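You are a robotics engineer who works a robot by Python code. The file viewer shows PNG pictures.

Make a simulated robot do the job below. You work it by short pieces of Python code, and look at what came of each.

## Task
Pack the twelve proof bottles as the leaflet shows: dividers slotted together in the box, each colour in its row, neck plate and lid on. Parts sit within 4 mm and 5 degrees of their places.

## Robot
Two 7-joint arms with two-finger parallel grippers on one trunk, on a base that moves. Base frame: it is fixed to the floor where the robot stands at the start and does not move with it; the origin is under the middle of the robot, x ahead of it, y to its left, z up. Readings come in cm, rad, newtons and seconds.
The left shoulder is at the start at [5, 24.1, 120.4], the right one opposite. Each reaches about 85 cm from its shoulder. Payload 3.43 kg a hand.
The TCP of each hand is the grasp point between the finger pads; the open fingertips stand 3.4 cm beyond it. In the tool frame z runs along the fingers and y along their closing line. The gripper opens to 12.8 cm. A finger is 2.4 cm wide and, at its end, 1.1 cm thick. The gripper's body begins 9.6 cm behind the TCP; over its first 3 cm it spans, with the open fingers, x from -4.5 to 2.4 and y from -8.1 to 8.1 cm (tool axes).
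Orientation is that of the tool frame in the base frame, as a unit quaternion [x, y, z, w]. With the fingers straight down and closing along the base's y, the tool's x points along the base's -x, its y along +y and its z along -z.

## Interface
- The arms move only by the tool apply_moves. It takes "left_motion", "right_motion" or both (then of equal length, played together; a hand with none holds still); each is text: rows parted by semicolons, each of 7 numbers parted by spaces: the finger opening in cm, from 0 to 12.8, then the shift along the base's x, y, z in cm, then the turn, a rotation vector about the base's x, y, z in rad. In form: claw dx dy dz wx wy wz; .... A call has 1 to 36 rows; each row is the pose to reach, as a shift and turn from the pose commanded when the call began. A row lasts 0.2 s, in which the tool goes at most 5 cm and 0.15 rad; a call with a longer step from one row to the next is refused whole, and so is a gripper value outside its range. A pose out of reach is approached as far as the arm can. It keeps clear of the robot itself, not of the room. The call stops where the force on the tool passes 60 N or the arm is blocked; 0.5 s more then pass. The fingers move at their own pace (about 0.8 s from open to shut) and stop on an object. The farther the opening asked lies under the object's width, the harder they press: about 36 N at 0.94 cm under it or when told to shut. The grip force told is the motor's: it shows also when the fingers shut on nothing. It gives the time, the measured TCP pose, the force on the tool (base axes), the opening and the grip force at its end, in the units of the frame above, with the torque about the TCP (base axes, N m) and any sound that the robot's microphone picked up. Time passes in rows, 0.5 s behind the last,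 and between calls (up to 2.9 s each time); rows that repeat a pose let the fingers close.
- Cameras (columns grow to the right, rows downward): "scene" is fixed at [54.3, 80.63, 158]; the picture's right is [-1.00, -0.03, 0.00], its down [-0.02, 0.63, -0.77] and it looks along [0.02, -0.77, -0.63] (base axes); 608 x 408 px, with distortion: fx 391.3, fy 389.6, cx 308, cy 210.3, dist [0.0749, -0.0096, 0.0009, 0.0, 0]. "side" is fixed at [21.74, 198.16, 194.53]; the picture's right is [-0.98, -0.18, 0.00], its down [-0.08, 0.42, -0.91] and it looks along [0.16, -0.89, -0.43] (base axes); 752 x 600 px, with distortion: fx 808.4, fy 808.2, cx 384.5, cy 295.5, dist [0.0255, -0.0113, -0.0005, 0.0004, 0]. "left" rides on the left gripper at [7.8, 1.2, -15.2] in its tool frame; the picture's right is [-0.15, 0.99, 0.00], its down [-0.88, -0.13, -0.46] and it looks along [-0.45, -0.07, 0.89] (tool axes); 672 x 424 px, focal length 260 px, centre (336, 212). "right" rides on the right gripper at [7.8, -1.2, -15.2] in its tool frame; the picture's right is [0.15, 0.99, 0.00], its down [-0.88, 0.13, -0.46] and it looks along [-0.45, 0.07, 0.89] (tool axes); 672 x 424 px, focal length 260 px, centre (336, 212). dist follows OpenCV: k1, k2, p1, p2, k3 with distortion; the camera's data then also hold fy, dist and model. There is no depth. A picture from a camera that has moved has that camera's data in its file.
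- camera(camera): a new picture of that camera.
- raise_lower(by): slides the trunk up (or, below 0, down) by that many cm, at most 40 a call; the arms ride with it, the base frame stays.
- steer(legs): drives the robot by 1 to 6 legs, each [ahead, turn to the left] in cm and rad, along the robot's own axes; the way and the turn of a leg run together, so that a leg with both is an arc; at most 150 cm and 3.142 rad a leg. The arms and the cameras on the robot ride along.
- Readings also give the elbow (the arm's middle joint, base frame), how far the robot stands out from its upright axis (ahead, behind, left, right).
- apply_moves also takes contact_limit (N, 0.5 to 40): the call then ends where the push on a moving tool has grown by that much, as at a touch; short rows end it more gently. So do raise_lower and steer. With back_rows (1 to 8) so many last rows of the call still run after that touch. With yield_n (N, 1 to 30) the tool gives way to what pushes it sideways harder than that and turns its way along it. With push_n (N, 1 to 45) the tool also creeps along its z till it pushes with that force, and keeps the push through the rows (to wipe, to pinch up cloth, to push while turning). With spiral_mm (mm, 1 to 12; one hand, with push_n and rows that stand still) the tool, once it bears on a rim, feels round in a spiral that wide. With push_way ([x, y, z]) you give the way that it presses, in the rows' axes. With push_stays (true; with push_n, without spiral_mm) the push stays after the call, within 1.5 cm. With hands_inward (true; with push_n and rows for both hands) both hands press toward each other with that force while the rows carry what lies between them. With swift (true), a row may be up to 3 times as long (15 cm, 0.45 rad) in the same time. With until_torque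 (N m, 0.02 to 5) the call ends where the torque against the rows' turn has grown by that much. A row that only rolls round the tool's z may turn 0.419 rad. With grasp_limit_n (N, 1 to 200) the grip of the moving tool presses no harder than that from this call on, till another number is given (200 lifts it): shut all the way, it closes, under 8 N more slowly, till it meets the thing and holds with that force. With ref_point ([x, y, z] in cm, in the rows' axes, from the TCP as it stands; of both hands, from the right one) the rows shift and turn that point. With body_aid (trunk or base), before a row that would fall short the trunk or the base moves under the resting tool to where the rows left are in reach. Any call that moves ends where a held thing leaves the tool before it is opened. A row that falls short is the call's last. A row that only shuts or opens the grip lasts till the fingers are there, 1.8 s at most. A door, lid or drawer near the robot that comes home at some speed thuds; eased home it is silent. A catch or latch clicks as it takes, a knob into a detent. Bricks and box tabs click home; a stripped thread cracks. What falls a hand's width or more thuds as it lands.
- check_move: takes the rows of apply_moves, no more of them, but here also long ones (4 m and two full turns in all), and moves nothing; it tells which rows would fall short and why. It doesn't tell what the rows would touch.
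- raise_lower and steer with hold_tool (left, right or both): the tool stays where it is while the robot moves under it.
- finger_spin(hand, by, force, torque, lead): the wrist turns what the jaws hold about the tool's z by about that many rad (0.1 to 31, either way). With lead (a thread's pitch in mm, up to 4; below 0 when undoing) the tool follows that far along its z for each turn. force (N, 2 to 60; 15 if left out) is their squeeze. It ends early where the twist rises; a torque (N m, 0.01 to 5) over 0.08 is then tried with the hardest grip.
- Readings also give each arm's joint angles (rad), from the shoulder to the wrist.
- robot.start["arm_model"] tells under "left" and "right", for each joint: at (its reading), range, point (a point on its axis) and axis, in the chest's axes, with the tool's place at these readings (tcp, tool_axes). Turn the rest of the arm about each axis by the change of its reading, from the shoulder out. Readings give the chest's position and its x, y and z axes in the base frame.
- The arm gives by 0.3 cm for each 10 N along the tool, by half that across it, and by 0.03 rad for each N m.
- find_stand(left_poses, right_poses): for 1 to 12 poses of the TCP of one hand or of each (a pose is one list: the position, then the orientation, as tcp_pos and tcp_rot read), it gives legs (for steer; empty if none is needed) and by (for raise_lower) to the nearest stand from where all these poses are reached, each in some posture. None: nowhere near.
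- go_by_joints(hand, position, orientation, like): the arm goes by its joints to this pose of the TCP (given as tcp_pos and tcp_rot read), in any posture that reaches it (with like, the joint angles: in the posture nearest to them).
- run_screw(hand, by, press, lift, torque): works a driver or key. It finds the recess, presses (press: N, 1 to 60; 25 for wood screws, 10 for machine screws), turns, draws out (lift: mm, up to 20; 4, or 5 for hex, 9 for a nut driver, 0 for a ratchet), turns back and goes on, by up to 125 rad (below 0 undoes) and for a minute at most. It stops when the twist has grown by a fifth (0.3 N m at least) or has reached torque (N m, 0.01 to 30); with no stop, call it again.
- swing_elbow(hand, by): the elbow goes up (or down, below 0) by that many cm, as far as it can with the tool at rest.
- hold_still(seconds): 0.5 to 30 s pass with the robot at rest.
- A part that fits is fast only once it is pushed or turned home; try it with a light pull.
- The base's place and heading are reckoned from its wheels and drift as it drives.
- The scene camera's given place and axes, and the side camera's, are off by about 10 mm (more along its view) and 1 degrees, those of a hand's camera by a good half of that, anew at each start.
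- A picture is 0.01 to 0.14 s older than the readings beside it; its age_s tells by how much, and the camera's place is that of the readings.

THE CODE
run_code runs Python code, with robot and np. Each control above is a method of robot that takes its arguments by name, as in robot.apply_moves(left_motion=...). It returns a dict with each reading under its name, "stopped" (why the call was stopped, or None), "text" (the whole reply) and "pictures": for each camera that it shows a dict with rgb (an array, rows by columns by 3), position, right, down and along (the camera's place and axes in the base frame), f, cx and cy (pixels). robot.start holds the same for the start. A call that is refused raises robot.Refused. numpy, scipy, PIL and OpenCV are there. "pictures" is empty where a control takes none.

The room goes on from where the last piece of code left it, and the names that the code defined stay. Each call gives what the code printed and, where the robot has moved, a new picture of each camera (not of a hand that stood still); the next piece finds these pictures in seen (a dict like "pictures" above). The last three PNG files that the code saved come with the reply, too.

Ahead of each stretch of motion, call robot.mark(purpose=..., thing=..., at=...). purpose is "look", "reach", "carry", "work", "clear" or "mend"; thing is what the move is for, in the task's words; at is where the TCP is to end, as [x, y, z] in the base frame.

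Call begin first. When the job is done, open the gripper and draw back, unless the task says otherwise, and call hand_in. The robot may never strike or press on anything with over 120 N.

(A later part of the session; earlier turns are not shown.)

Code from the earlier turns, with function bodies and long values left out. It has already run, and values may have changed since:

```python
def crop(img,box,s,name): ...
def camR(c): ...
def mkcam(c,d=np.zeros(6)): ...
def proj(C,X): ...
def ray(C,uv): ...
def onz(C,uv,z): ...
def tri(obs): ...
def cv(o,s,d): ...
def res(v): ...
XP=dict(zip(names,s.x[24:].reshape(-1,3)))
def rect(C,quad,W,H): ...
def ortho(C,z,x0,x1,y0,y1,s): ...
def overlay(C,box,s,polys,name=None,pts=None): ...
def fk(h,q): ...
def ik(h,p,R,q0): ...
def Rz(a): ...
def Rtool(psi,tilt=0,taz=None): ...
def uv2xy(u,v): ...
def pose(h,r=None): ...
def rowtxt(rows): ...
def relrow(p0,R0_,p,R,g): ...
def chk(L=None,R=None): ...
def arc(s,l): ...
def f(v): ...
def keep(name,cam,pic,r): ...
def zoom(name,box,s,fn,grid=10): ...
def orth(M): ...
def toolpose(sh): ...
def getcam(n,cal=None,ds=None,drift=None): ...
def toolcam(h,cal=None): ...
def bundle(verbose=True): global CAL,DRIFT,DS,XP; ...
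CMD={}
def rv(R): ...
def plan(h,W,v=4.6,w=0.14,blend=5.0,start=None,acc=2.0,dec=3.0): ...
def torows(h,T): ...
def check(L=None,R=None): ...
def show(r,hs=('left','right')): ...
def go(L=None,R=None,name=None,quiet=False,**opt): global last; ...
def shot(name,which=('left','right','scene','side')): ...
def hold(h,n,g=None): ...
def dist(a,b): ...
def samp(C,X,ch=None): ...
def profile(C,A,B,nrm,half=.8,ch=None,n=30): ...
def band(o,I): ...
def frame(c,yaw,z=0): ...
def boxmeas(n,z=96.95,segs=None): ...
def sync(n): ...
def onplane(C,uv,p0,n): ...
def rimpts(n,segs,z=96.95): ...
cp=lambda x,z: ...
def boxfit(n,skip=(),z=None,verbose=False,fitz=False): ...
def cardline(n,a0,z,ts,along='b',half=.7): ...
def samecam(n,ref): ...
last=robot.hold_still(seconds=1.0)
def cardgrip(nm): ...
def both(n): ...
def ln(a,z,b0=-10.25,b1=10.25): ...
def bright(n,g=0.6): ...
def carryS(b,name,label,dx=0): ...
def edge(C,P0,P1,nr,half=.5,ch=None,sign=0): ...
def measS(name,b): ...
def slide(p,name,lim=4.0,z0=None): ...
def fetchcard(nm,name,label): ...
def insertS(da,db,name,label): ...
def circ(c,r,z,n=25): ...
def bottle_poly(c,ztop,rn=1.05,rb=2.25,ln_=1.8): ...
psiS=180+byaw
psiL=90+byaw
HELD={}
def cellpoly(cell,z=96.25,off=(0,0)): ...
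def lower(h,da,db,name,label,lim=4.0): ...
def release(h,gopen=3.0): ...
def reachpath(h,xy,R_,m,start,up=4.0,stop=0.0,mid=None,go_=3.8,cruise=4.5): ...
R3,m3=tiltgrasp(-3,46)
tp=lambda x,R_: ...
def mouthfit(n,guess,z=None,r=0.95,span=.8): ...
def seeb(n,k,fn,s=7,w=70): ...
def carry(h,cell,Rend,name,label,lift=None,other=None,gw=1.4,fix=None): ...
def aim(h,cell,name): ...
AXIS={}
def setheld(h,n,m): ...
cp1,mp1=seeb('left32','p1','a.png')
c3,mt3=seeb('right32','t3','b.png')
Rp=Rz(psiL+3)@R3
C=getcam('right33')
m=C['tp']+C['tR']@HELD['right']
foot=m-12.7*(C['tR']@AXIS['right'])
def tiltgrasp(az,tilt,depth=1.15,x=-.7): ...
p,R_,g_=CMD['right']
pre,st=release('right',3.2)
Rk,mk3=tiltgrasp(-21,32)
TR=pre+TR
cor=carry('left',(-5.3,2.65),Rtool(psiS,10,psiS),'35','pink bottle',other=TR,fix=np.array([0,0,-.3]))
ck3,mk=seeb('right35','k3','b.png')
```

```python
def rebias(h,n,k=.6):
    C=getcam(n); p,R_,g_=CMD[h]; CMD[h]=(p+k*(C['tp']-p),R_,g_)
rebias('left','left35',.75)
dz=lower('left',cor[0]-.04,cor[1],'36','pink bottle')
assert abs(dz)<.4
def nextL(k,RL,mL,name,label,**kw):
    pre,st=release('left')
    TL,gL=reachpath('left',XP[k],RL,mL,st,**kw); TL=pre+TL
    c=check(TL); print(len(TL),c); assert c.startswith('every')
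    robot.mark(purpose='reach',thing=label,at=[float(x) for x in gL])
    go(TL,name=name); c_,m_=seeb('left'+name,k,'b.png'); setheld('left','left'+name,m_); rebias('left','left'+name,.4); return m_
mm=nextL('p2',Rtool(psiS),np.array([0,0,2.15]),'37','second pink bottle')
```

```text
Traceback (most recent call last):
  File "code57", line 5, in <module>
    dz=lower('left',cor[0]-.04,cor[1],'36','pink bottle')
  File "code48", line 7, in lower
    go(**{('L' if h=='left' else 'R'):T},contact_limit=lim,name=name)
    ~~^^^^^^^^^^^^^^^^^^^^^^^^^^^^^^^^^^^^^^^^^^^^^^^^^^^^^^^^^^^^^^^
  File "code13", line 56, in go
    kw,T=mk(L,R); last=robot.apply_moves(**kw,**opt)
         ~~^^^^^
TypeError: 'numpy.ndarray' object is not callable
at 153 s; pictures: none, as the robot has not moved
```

```python
m_k3=mk.copy()
def mk(L,R):
    n=max(len(L or []),len(R or [])); kw={}; T={}
    for h,t in(('left',L),('right',R)):
        if t: t=list(t)+[t[-1]]*(n-len(t)); kw[h+'_motion']=torows(h,t); T[h]=t
    return kw,T
dz=lower('left',cor[0]-.04,cor[1],'36','pink bottle')
assert abs(dz)<.4
def nextL(k,RL,mL,name,label,**kw):
    pre,st=release('left')
    TL,gL=reachpath('left',XP[k],RL,mL,st,**kw); TL=pre+TL
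    c=check(TL); print(len(TL),c); assert c.startswith('every')
    robot.mark(purpose='reach',thing=label,at=[float(x) for x in gL])
    go(TL,name=name); c_,m_=seeb('left'+name,k,'b.png'); setheld('left','left'+name,m_); rebias('left','left'+name,.4); return m_
mm=nextL('p2',Rtool(psiS),np.array([0,0,2.15]),'37','second pink bottle')
```

```text
t 159.6 stopped: stopped in row 29 (left hand): the force on the tool changed by as much as was asked; the commanded pose now lies on the row's line, as far along as the tool got
  left [ 44.92 -25.68 100.48] err [0. 0. 0.] [-0.05  0.09  0.32] F [0.6, 0.5, 0.9] M [0.01, 0.04, 0.02] w 2.09 21.7 q [1.862, 0.017, -1.723, 1.798, 2.005, -1.36, 1.59]
  | left joints allow a turn about the tool's z of: [4.712, -1.92]
  | stopped in row 29 (left hand): the force on the tool changed by as much as was asked; the commanded pose now lies on the row's line, as far along as the tool got
rows 31 z above the expected floor: 0.32
11 every row is in reach
t 162.8 stopped: None
  left [ 48.78 -10.52  99.87] err [-0.14  0.16 -0.06] [0.02 0.11 0.14] F [0.8, 0.2, 0.3] M [0.03, -0.01, -0.03] w 3.76 0.0 q [1.918, 0.548, -1.784, 2.307, 1.775, -1.356, 1.6]
  | left joints allow a turn about the tool's z of: [4.538, -1.396]
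p2 seen at [ 48.96 -10.66] expected [ 48.92 -10.68] in tool [-0.19 -0.04  2.01]
at 163 s; pictures: scene, left, side, b.png
```

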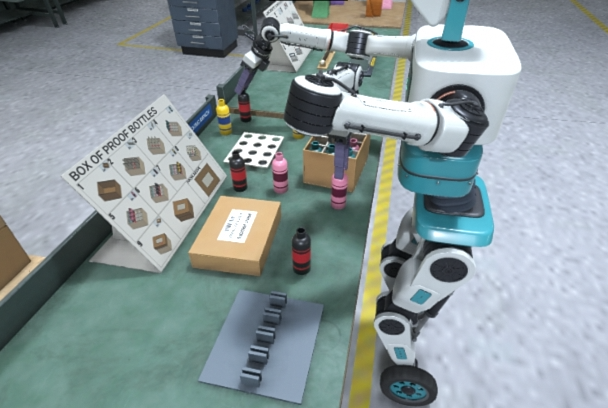

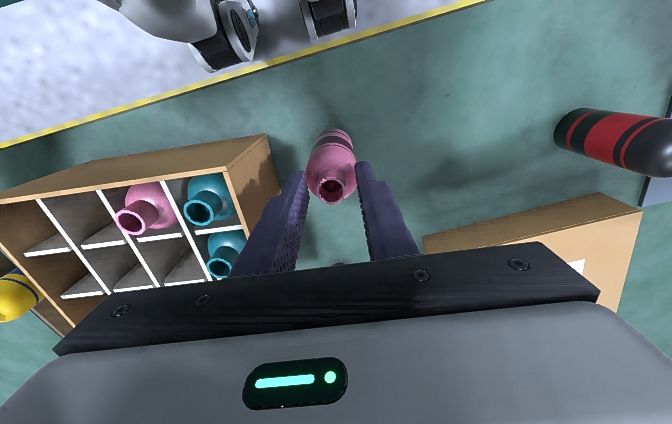

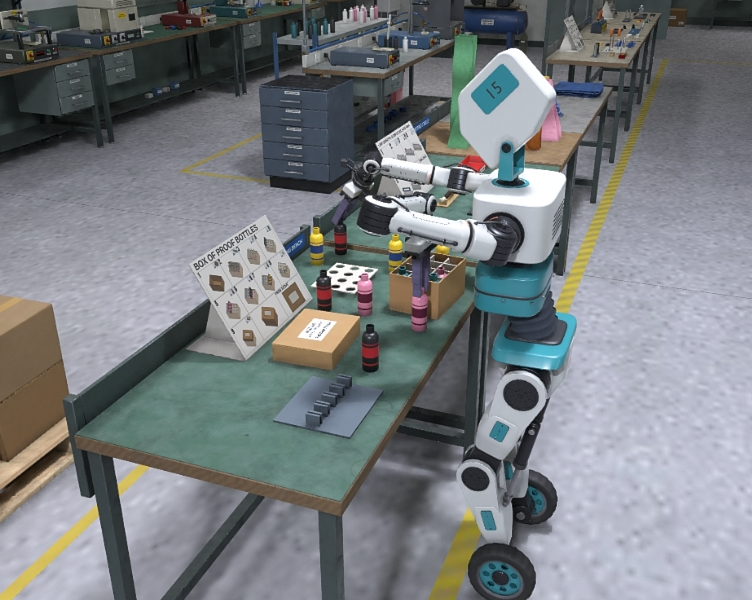

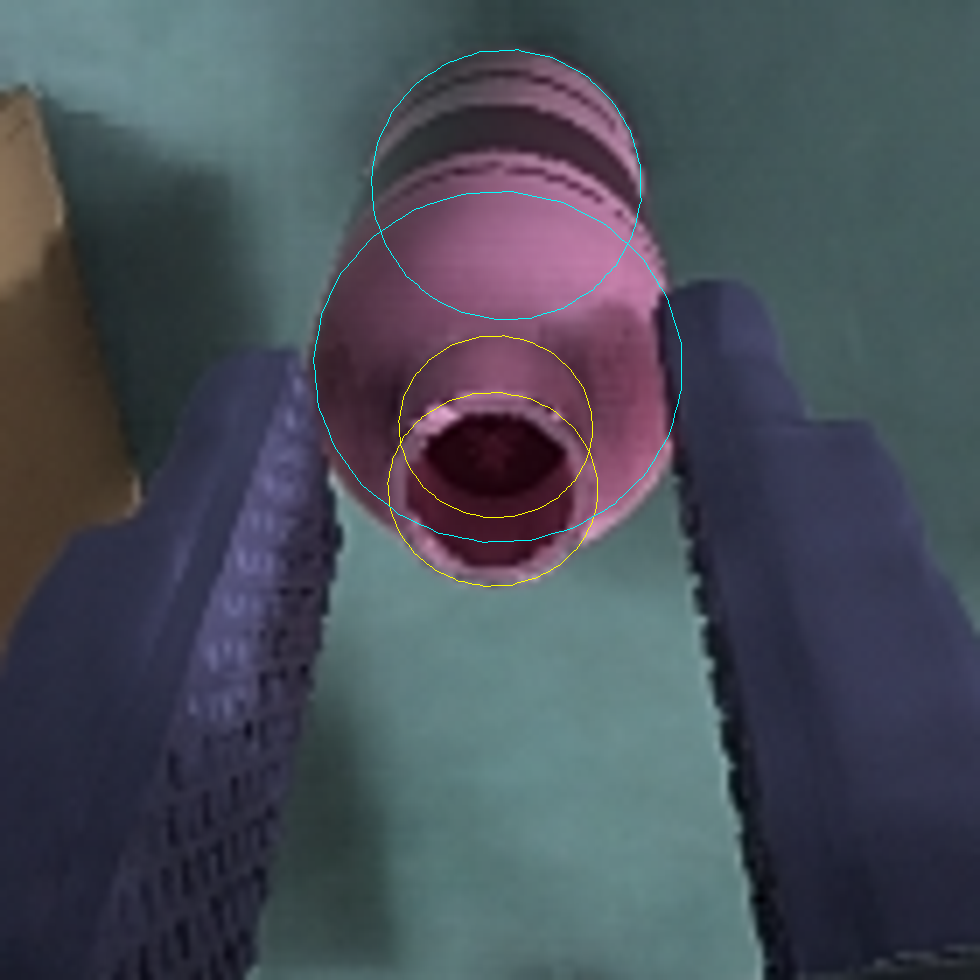

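```python
def placeL(cell,Rend,n1,n2,label,**kw):
    cor=carry('left',cell,Rend,n1,label,**kw)
    assert np.abs(cor).max()<.45
    rebias('left','left'+n1,.5)
    dz=lower('left',cor[0]-.04,cor[1]+.02,n2,label)
    assert abs(dz)<.45
placeL((0,2.65),Rtool(psiS),'38','39','second pink bottle')
mm=nextL('p3',Rtool(psiS),np.array([0,0,2.15]),'40','third pink bottle')
```

```text
12 every row is in reach
t 166.0 stopped: None
  left [ 49.52 -27.09 112.22] err [ 0.06 -0.07 -0.02] [0.02 0.11 0.14] F [-0.6, 0.6, -0.2] M [0.01, -0.02, 0.01] w 2.05 22.1 q [2.096, 0.037, -1.597, 1.655, 2.096, -1.525, 1.492]
  | left joints allow a turn about the tool's z of: [4.538, -1.92]
box [-0.05 -0.15 -0.03] {'near': 13, 'far': 8, 'right': 9, 'left': 9} foot [0.12 2.61 0.44] cell [-0.05  2.5 ] correction [-0.17 -0.11]
t 172.2 stopped: stopped in row 29 (left hand): the force on the tool changed by as much as was asked; the commanded pose now lies on the row's line, as far along as the tool got
  left [ 49.27 -27.11 100.19] err [0. 0. 0.] [0.13 0.1  0.14] F [-0.8, 0.1, 0.0] M [0.06, 0.03, -0.01] w 2.05 22.0 q [1.937, -0.002, -1.789, 1.775, 1.899, -1.299, 1.585]
  | left joints allow a turn about the tool's z of: [4.538, -1.745]
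  | stopped in row 29 (left hand): the force on the tool changed by as much as was asked; the commanded pose now lies on the row's line, as far along as the tool got
rows 30 z above the expected floor: 0.20
12 every row is in reach
t 175.8 stopped: None
  left [ 66.4  -17.82 100.05] err [-0.11 -0.06  0.12] [-0.21  0.15  0.03] F [0.0, 0.2, -0.3] M [0.02, 0.02, 0.02] w 3.78 0.1 q [1.84, 0.319, -1.838, 1.536, 1.84, -1.401, 1.051]
  | left joints allow a turn about the tool's z of: [4.014, -2.269]
p3 seen at [ 66.47 -17.86] expected [ 66.51 -17.76] in tool [-0.07 -0.06  2.22]
at 176 s; pictures: scene, left, side, a.png, b.png
```

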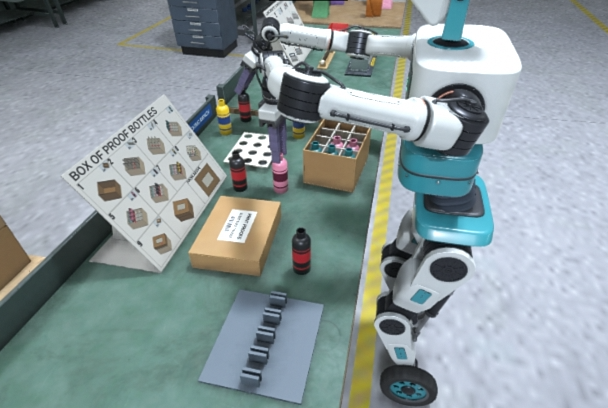

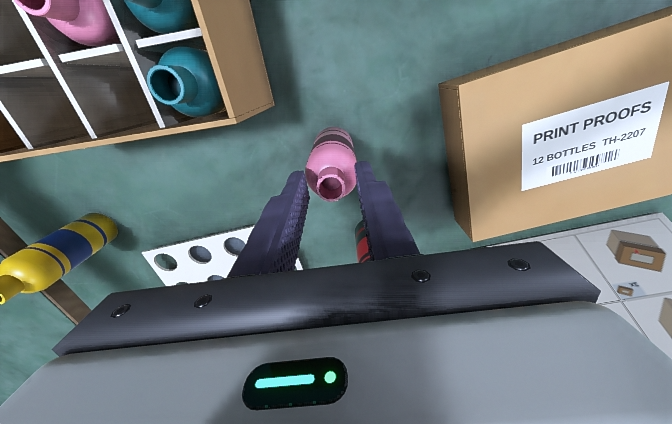

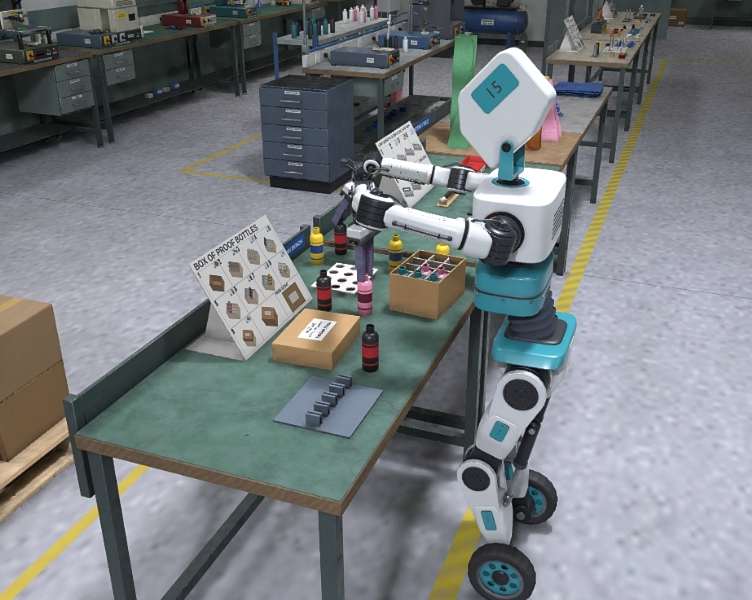

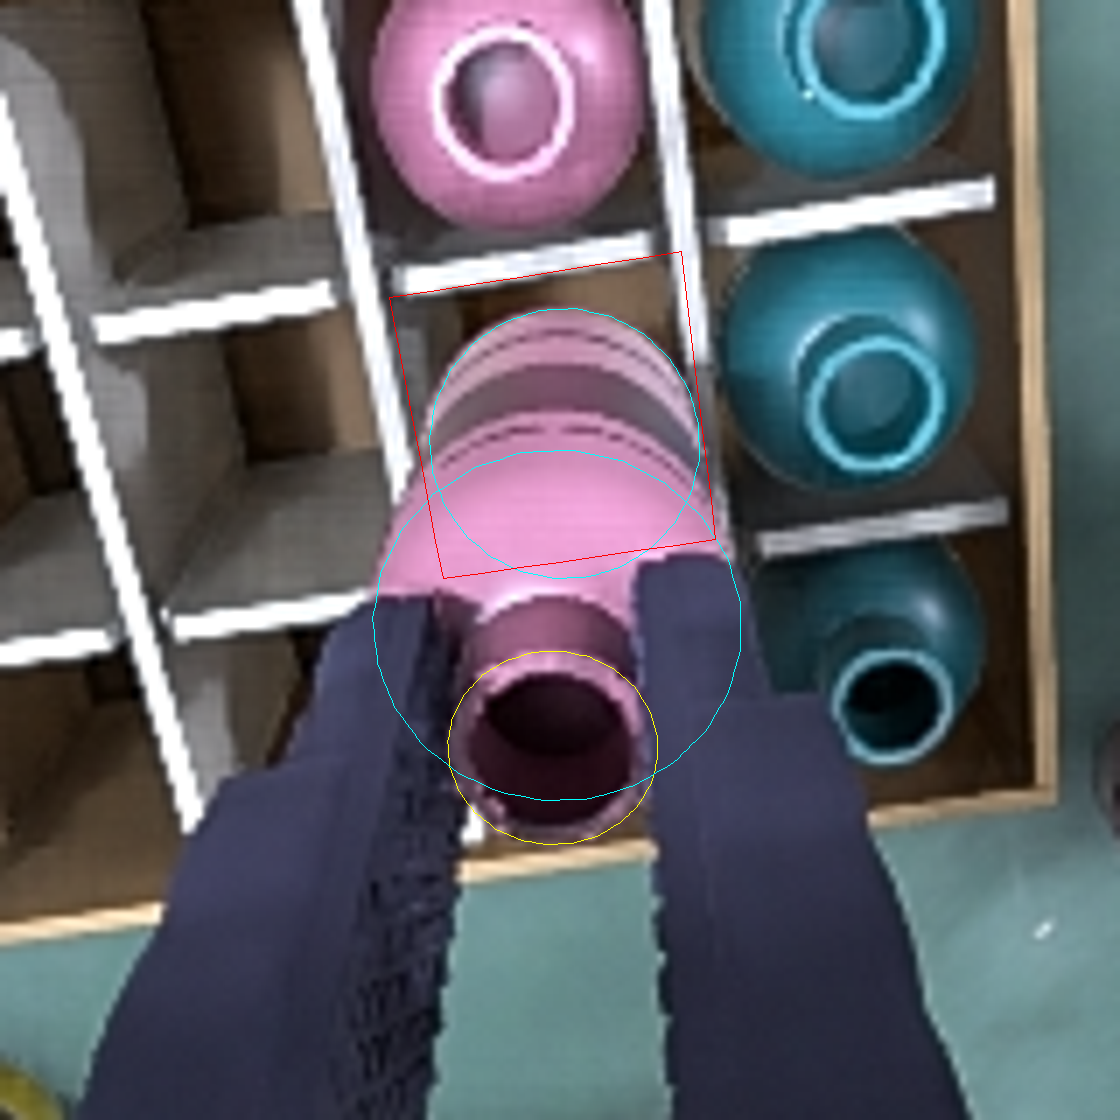

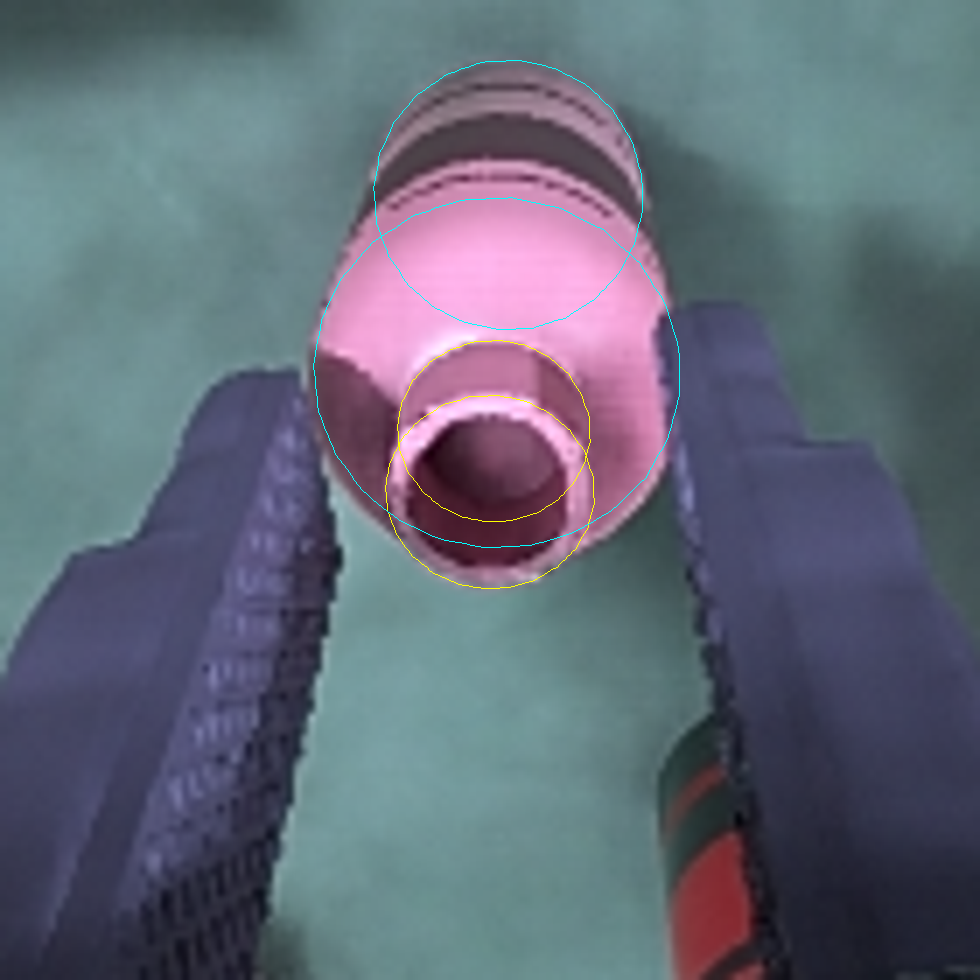

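```python
placeL((5.3,2.65),Rtool(psiS),'41','42','third pink bottle')
mm=nextL('k2',Rtool(psiS),np.array([0,0,2.15]),'43','black bottle')
```

```text
12 every row is in reach
t 179.1 stopped: None
  left [ 54.78 -28.53 112.53] err [0.13 0.06 0.08] [-0.11  0.02  0.03] F [-0.7, -0.4, 0.0] M [0.0, 0.0, 0.02] w 2.07 21.7 q [2.077, 0.002, -1.653, 1.454, 2.084, -1.555, 1.319]
  | left joints allow a turn about the tool's z of: [4.363, -2.094]
box [-0.02 -0.14  0.06] {'near': 6, 'far': 8, 'right': 9, 'left': 9} foot [5.5  2.66 0.58] cell [5.28 2.51] correction [-0.22 -0.15]
t 185.2 stopped: stopped in row 28 (left hand): the force on the tool changed by as much as was asked; the commanded pose now lies on the row's line, as far along as the tool got
  left [ 54.38 -28.58 100.56] err [0. 0. 0.] [-0.11  0.02  0.03] F [-0.2, -0.8, 0.0] M [0.02, -0.04, -0.02] w 2.07 21.9 q [1.922, -0.017, -1.822, 1.587, 1.929, -1.321, 1.405]
  | left joints allow a turn about the tool's z of: [4.363, -1.745]
  | stopped in row 28 (left hand): the force on the tool changed by as much as was asked; the commanded pose now lies on the row's line, as far along as the tool got
rows 30 z above the expected floor: 0.36
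14 every row is in reach
t 188.7 stopped: None
  left [ 79.08 -18.04  99.69] err [-0.12  0.17 -0.24] [0.13 0.1  0.03] F [0.1, -0.4, 0.0] M [-0.02, -0.01, 0.0] w 3.79 0.1 q [1.742, 0.084, -1.876, 0.806, 1.895, -1.487, 0.572]
  | left joints allow a turn about the tool's z of: [3.491, -2.443]
k2 seen at [ 79.18 -18.21] expected [ 79.2  -18.21] in tool [-0.13 -0.1   1.92]
at 189 s; pictures: scene, left, side, a.png, b.png
```

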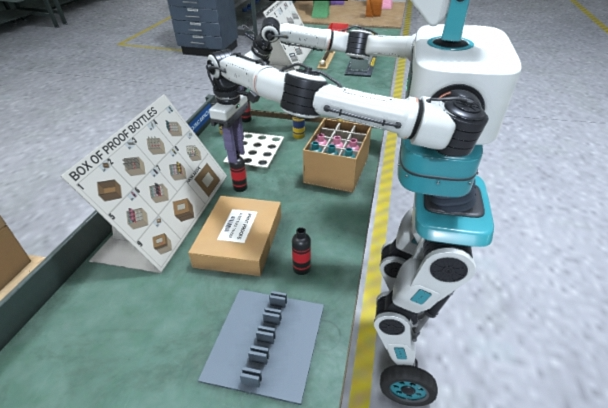

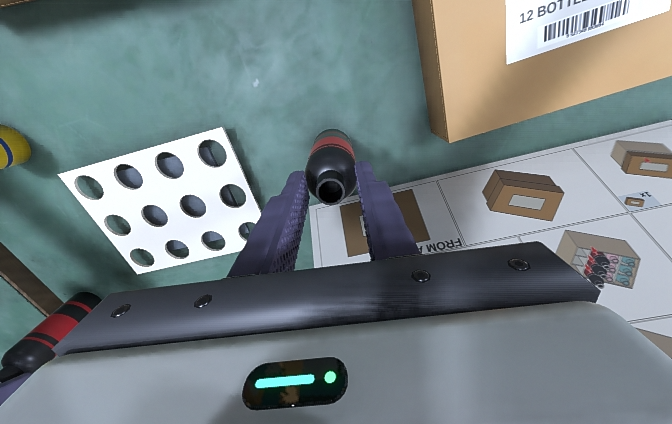

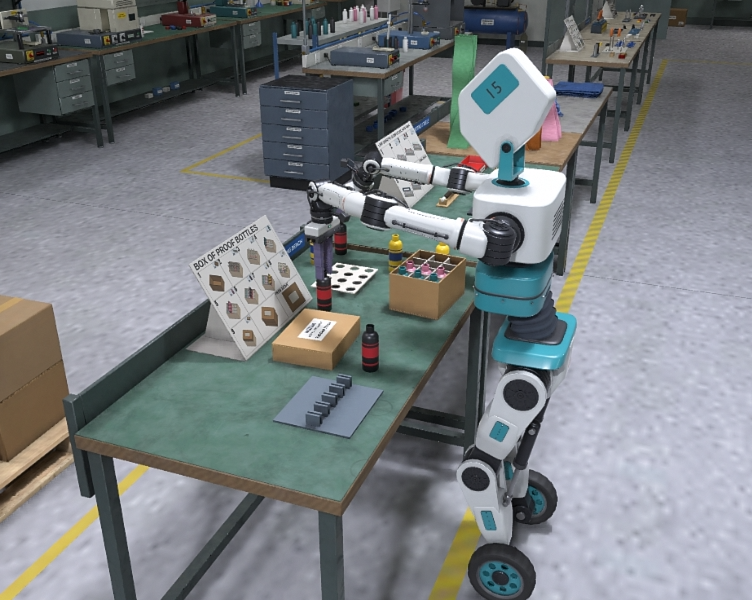

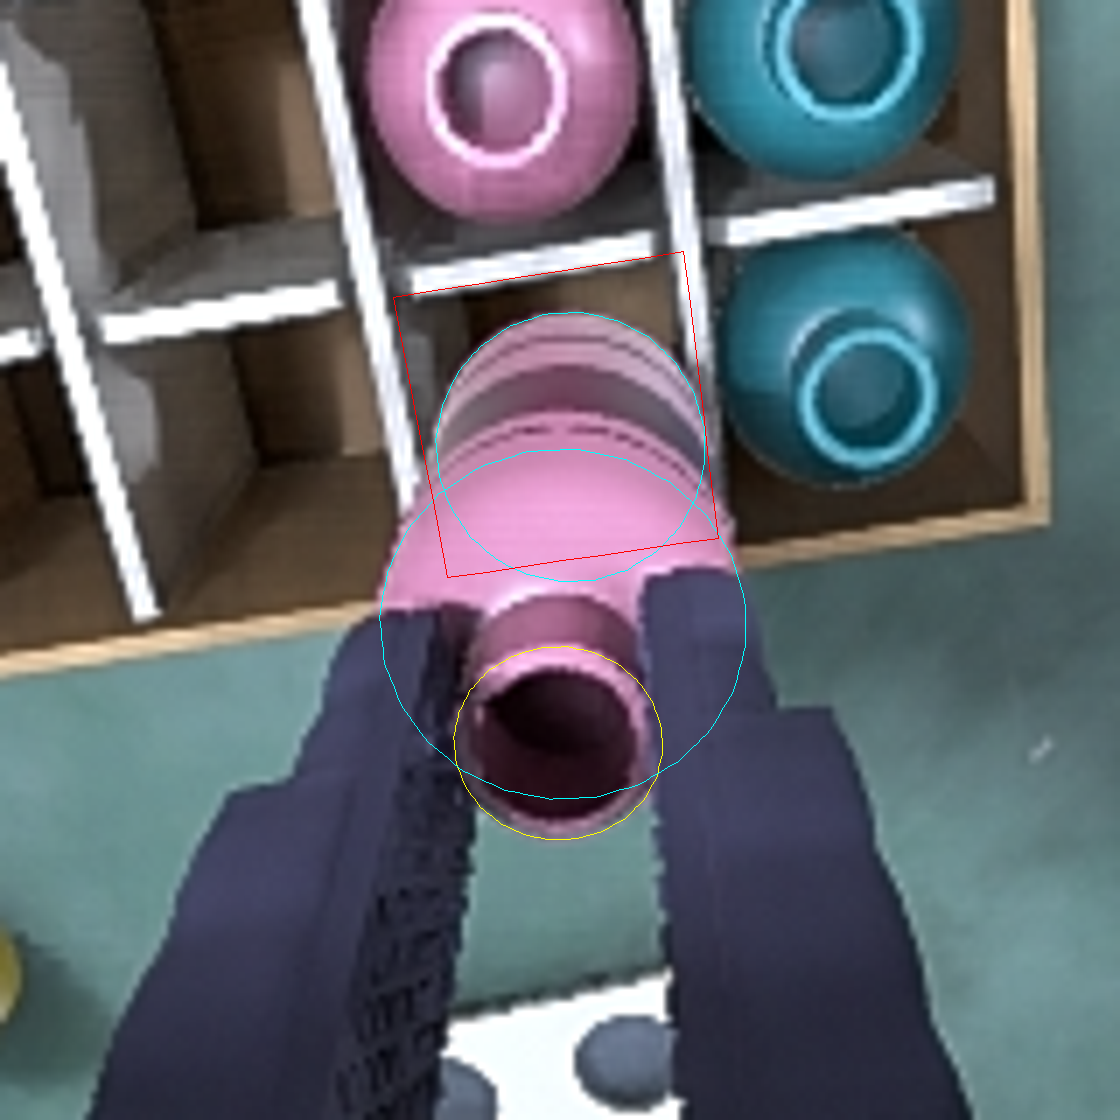

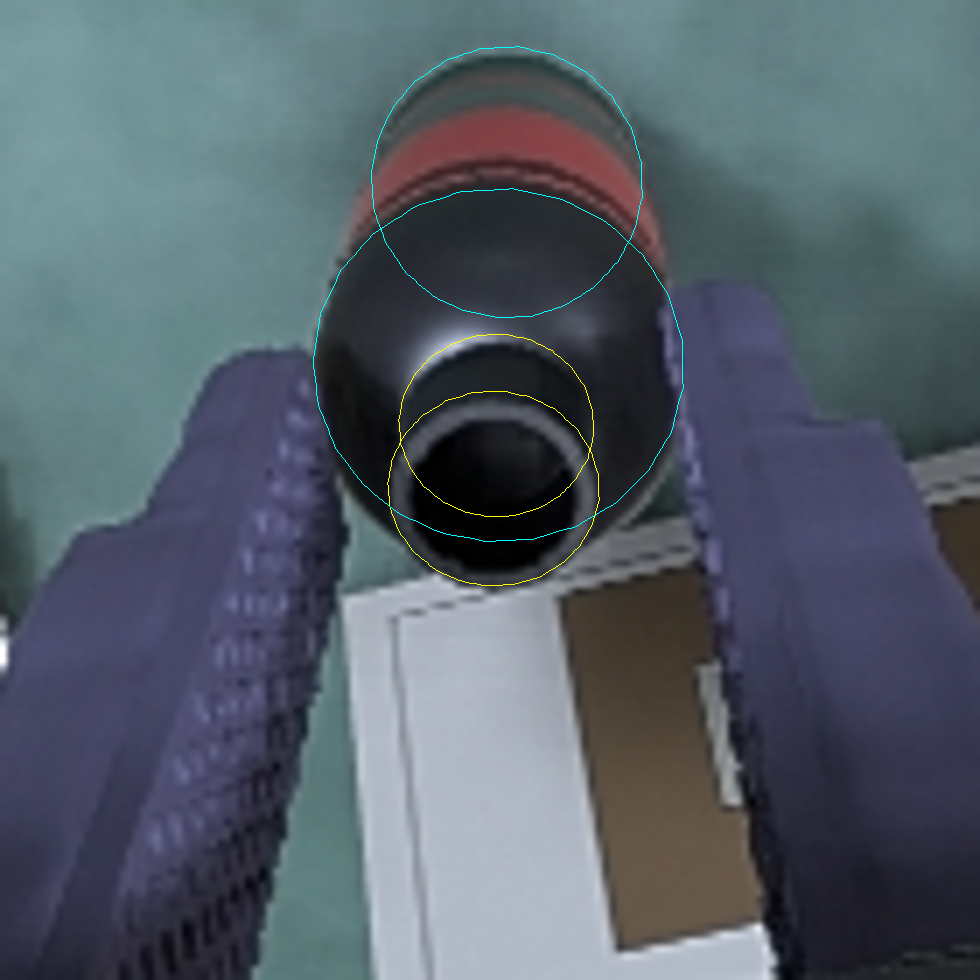

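```python
HELD['left'][0]-=.07
placeL((5.3,-2.65),Rtool(psiS),'44','45','black bottle',lift=[((-2.5,-.5,7.5),None),((-12,-6,14.2),None)])
mm=nextL('k1',Rtool(psiS),np.array([0,0,2.15]),'46','second black bottle')
```

```text
14 every row is in reach
t 192.4 stopped: None
  left [ 52.89 -33.69 112.13] err [-0.1  -0.07 -0.02] [-0.34  0.05  0.14] F [0.0, -0.3, -0.6] M [0.01, 0.01, 0.01] w 2.02 23.5 q [2.089, -0.169, -1.662, 1.292, 2.11, -1.545, 1.321]
  | left joints allow a turn about the tool's z of: [4.363, -1.745]
box [-0.1  -0.14  0.11] {'near': 4, 'far': 9, 'right': 0, 'left': 8} foot [ 5.28 -2.83  0.46] cell [ 5.21 -2.78] correction [-0.07  0.05]
t 198.6 stopped: stopped in row 28 (left hand): the force on the tool changed by as much as was asked; the commanded pose now lies on the row's line, as far along as the tool got
  left [ 52.93 -33.58 100.13] err [0. 0. 0.] [-0.34  0.05  0.14] F [-0.4, -0.9, 1.2] M [0.03, -0.02, -0.04] w 2.02 23.2 q [1.922, -0.182, -1.833, 1.422, 1.972, -1.312, 1.398]
  | left joints allow a turn about the tool's z of: [4.363, -1.571]
  | stopped in row 28 (left hand): the force on the tool changed by as much as was asked; the commanded pose now lies on the row's line, as far along as the tool got
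rows 30 z above the expected floor: 0.23
18 every row is in reach
t 203.2 stopped: None
  left [58.66 14.89 99.76] err [ 0.08  0.1  -0.17] [-0.45  0.07  0.38] F [0.3, 0.9, -0.5] M [0.04, -0.02, 0.01] w 3.77 0.0 q [2.084, 1.447, -2.011, 2.189, 1.665, -1.588, 0.625]
  | left joints allow a turn about the tool's z of: [3.491, -2.269]
k1 seen at [58.64 14.81] expected [58.58 14.79] in tool [ 0.05 -0.04  2.02]
at 203 s; pictures: scene, left, side, a.png, b.png
```

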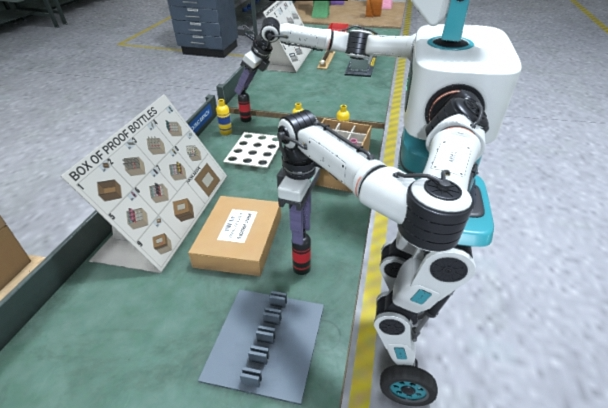

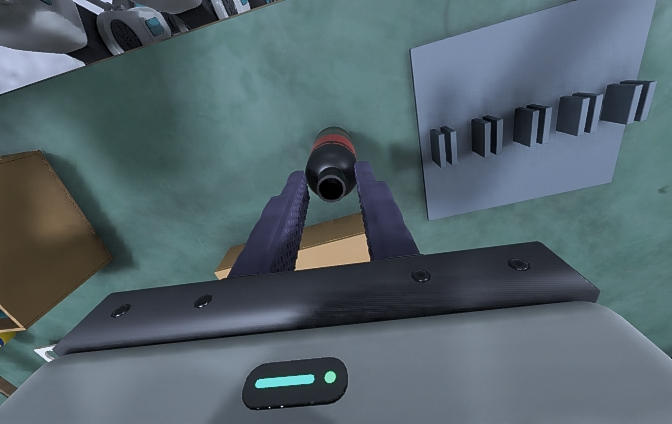

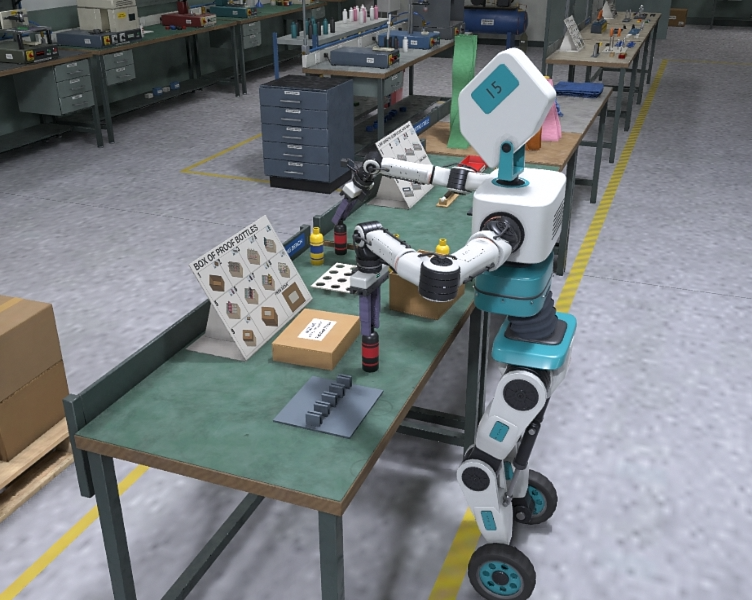

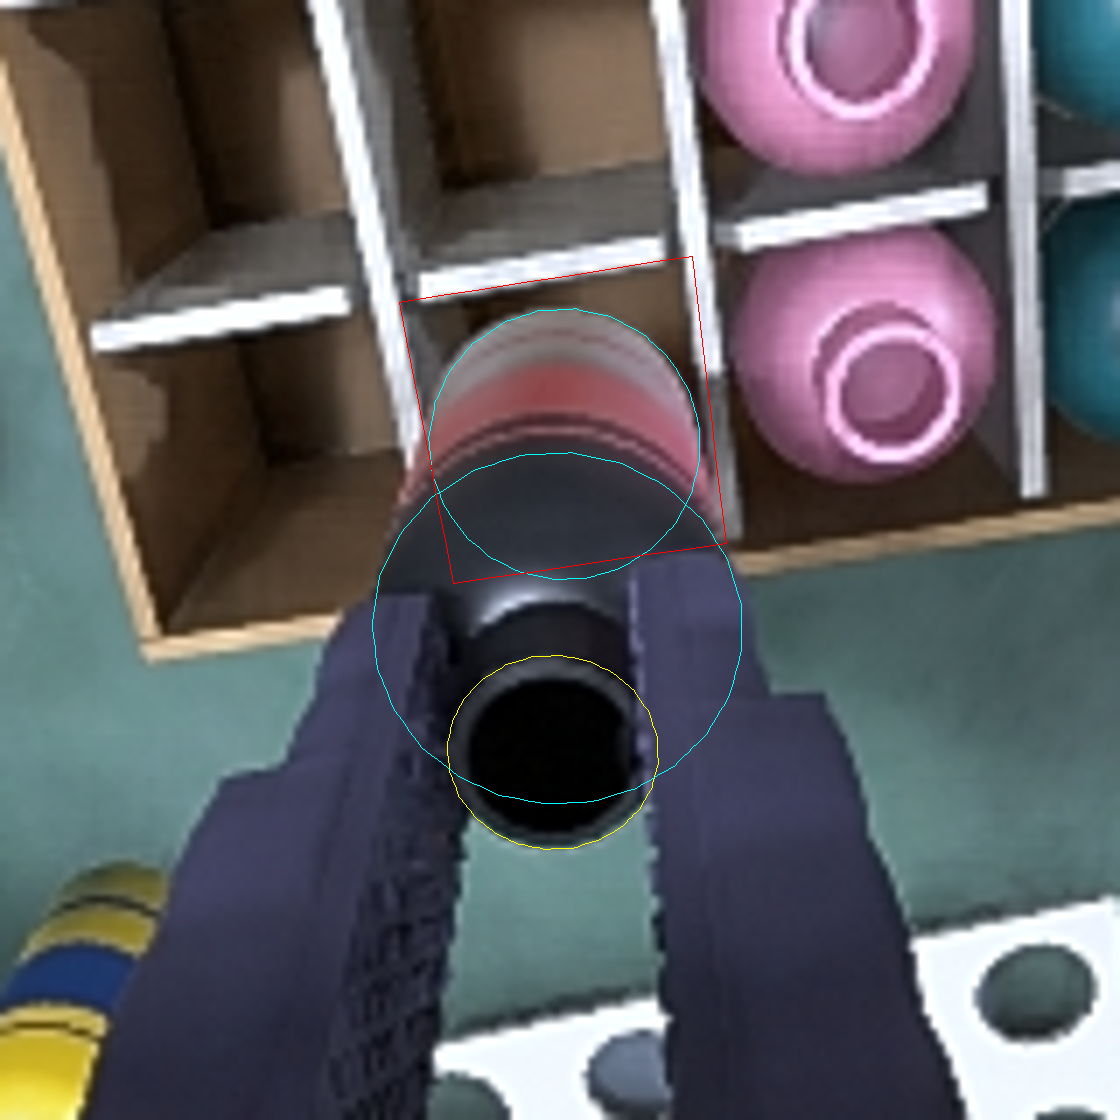

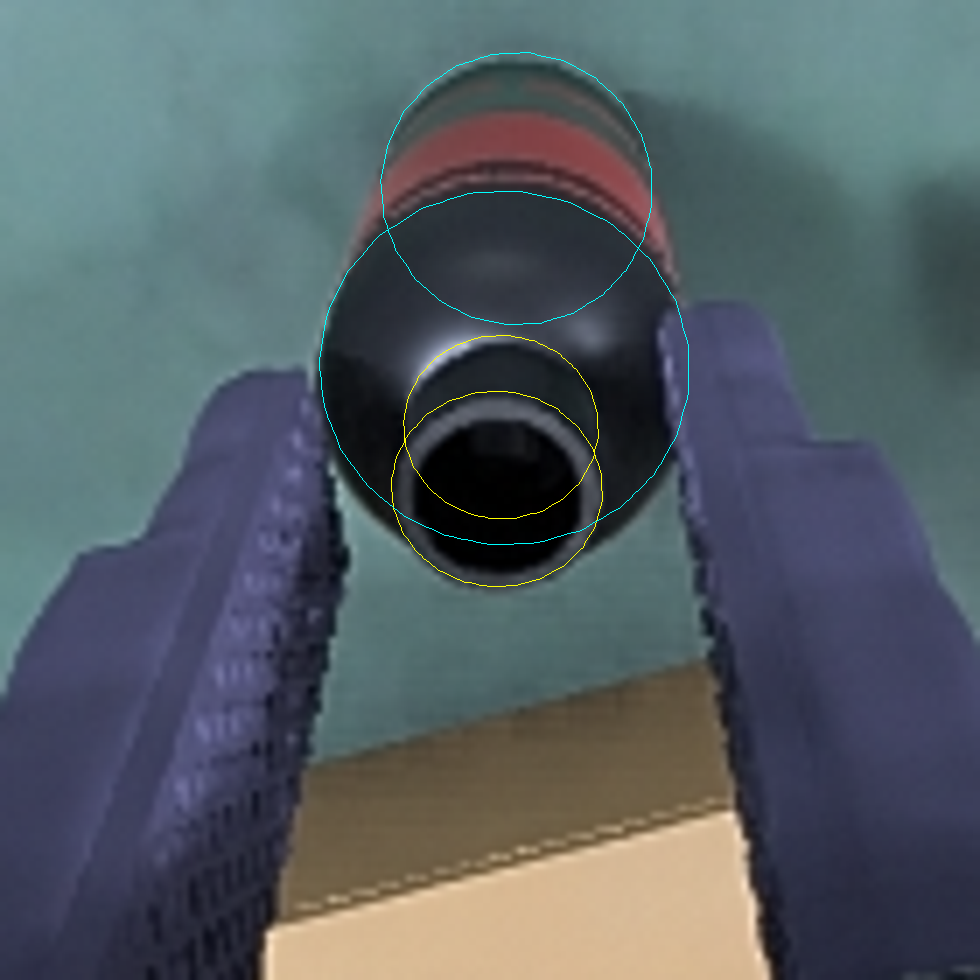

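```python
HELD['left'][0]-=.07
placeL((-5.3,-2.65),Rtool(psiS),'47','48','second black bottle',lift=[((-.5,-2,9),None),((-5,-14,14.3),None)])
```

```text
18 every row is in reach
t 207.6 stopped: None
  left [ 42.69 -30.62 112.67] err [-0.33 -0.01  0.42] [ 1.1  -0.39  0.5 ] F [-1.0, 1.0, 16.0] M [0.71, -0.18, 0.03] w 2.19 26.9 q [2.316, -0.145, -1.67, 1.623, 2.311, -1.384, 1.548]
  | left joints allow a turn about the tool's z of: [4.712, -1.222]
box [-0.   -0.05  0.04] {'near': 13, 'far': 9, 'right': 5, 'left': 8} foot [-5.57 -2.42  0.97] cell [-5.3 -2.7] correction [ 0.27 -0.28]
t 208.8 stopped: stopped in row 4 (left hand): the force on the tool changed by as much as was asked; the commanded pose now lies on the row's line, as far along as the tool got
  left [ 42.96 -30.85 112.54] err [0. 0. 0.] [0. 0. 0.] F [0.4, 0.5, 0.0] M [-0.02, -0.02, 0.02] w 2.07 21.8 q [2.307, -0.147, -1.67, 1.613, 2.302, -1.382, 1.543]
  | left joints allow a turn about the tool's z of: [4.712, -1.396]
  | stopped in row 4 (left hand): the force on the tool changed by as much as was asked; the commanded pose now lies on the row's line, as far along as the tool got
rows 31 z above the expected floor: 12.54
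Traceback (most recent call last):
  File "code62", line 3, in <module>
    placeL((-5.3,-2.65),Rtool(psiS),'47','48','second black bottle',lift=[((-.5,-2,9),None),((-5,-14,14.3),None)])
    ~~~~~~^^^^^^^^^^^^^^^^^^^^^^^^^^^^^^^^^^^^^^^^^^^^^^^^^^^^^^^^^^^^^^^^^^^^^^^^^^^^^^^^^^^^^^^^^^^^^^^^^^^^^^^^
  File "code59", line 7, in placeL
    assert abs(dz)<.45
           ^^^^^^^^^^^
AssertionError
at 209 s; pictures: scene, left, side, a.png
```

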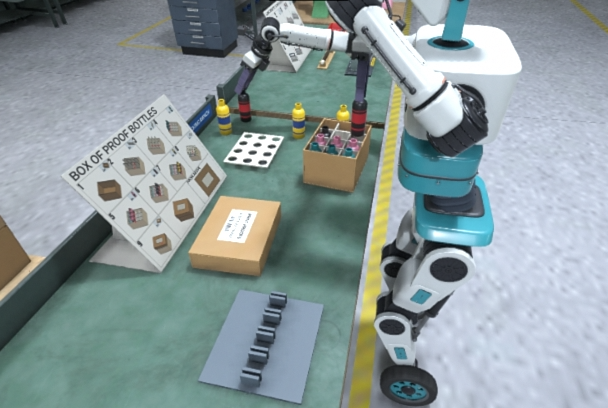

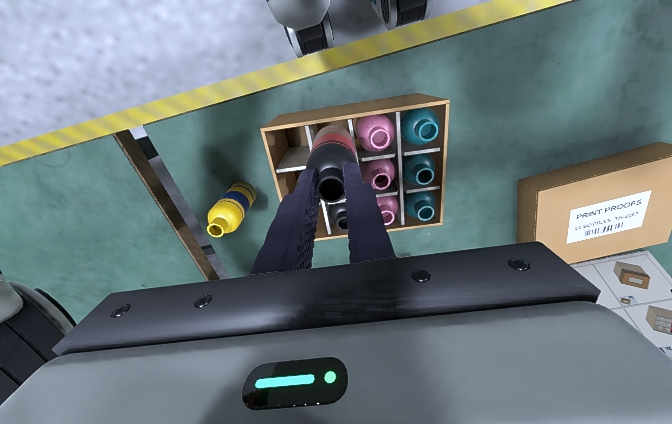

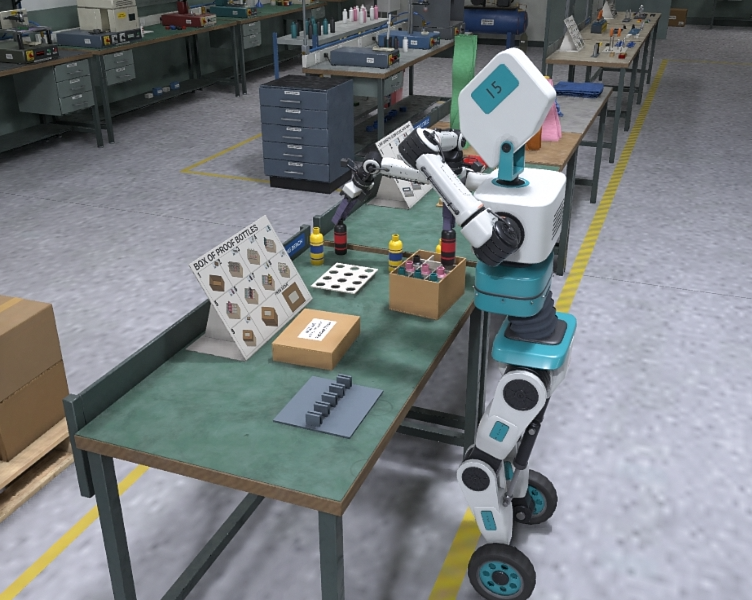

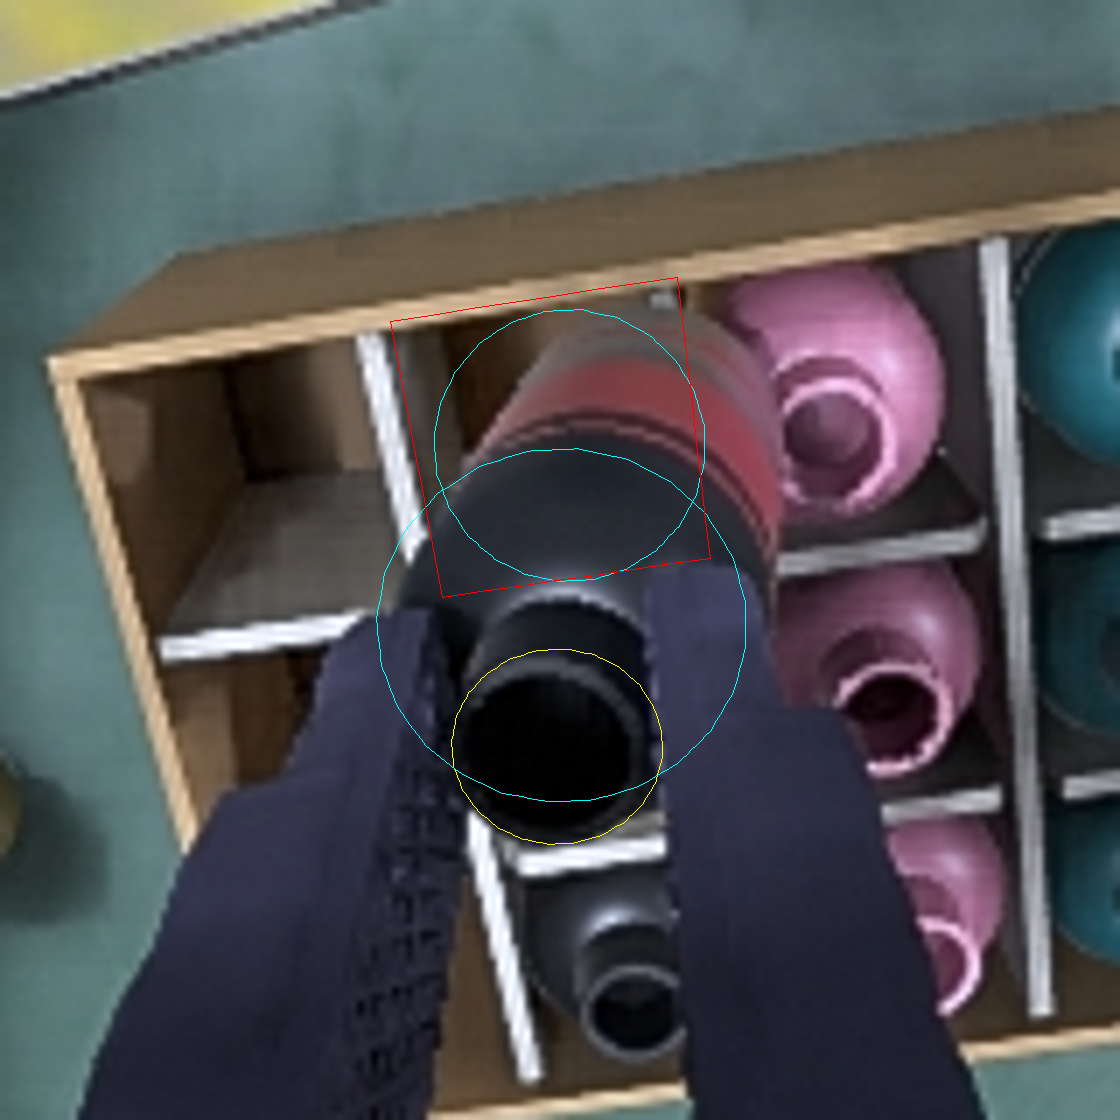

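```python
print(last['text'])
cor=aim('left',(-5.3,-2.65),'48')
zoom('left48',(250,80,460,250),7,'b.png')
```

```text
time: 208.8
left_tcp_pos: [42.96, -30.85, 112.54]
left_tcp_rot: [0.141, 0.99, 0.005, 0.003]
left_ft_force: [0.4, 0.5, 0.0]
left_moment: [-0.02, -0.02, 0.02]
left_gripper_width: 2.07
left_grasp_force: 21.8
left_joint angles: [2.307, -0.147, -1.67, 1.613, 2.302, -1.382, 1.543]
left_elbow: [48.98, -2.0, 140.71]
right_tcp_pos: [83.61, -63.78, 100.24]
right_tcp_rot: [0.945, -0.172, 0.273, 0.049]
right_ft_force: [0.5, -0.4, 0.0]
right_moment: [-0.03, 0.02, 0.03]
right_gripper_width: 3.76
right_grasp_force: 0.2
right_joint angles: [1.353, 0.59, -1.079, 0.913, -2.175, 1.229, 0.442]
right_elbow: [42.1, -59.02, 115.54]
left joints allow a turn about the tool's z of: [4.712, -1.396]
trunk travel left (down, up): [-37.8, 2.3]
robot x, y, heading: [19.01, -14.08, -0.182]
stands out: [76.2, 28.0, 29.9, 46.7]
chest position: [18.68, -14.32, 120.53]
chest axes: [[0.9831, -0.1829, 0.0002], [0.1829, 0.9831, -0.0004], [-0.0001, 0.0004, 1.0]]
stopped in row 4 (left hand): the force on the tool changed by as much as was asked; the commanded pose now lies on the row's line, as far along as the tool got
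box [-0.07 -0.12  0.12] {'near': 13, 'far': 9, 'right': 6, 'left': 8} foot [-5.18 -2.8   0.84] cell [-5.37 -2.78] correction [-0.19  0.02]
at 209 s; pictures: a.png, b.png
```

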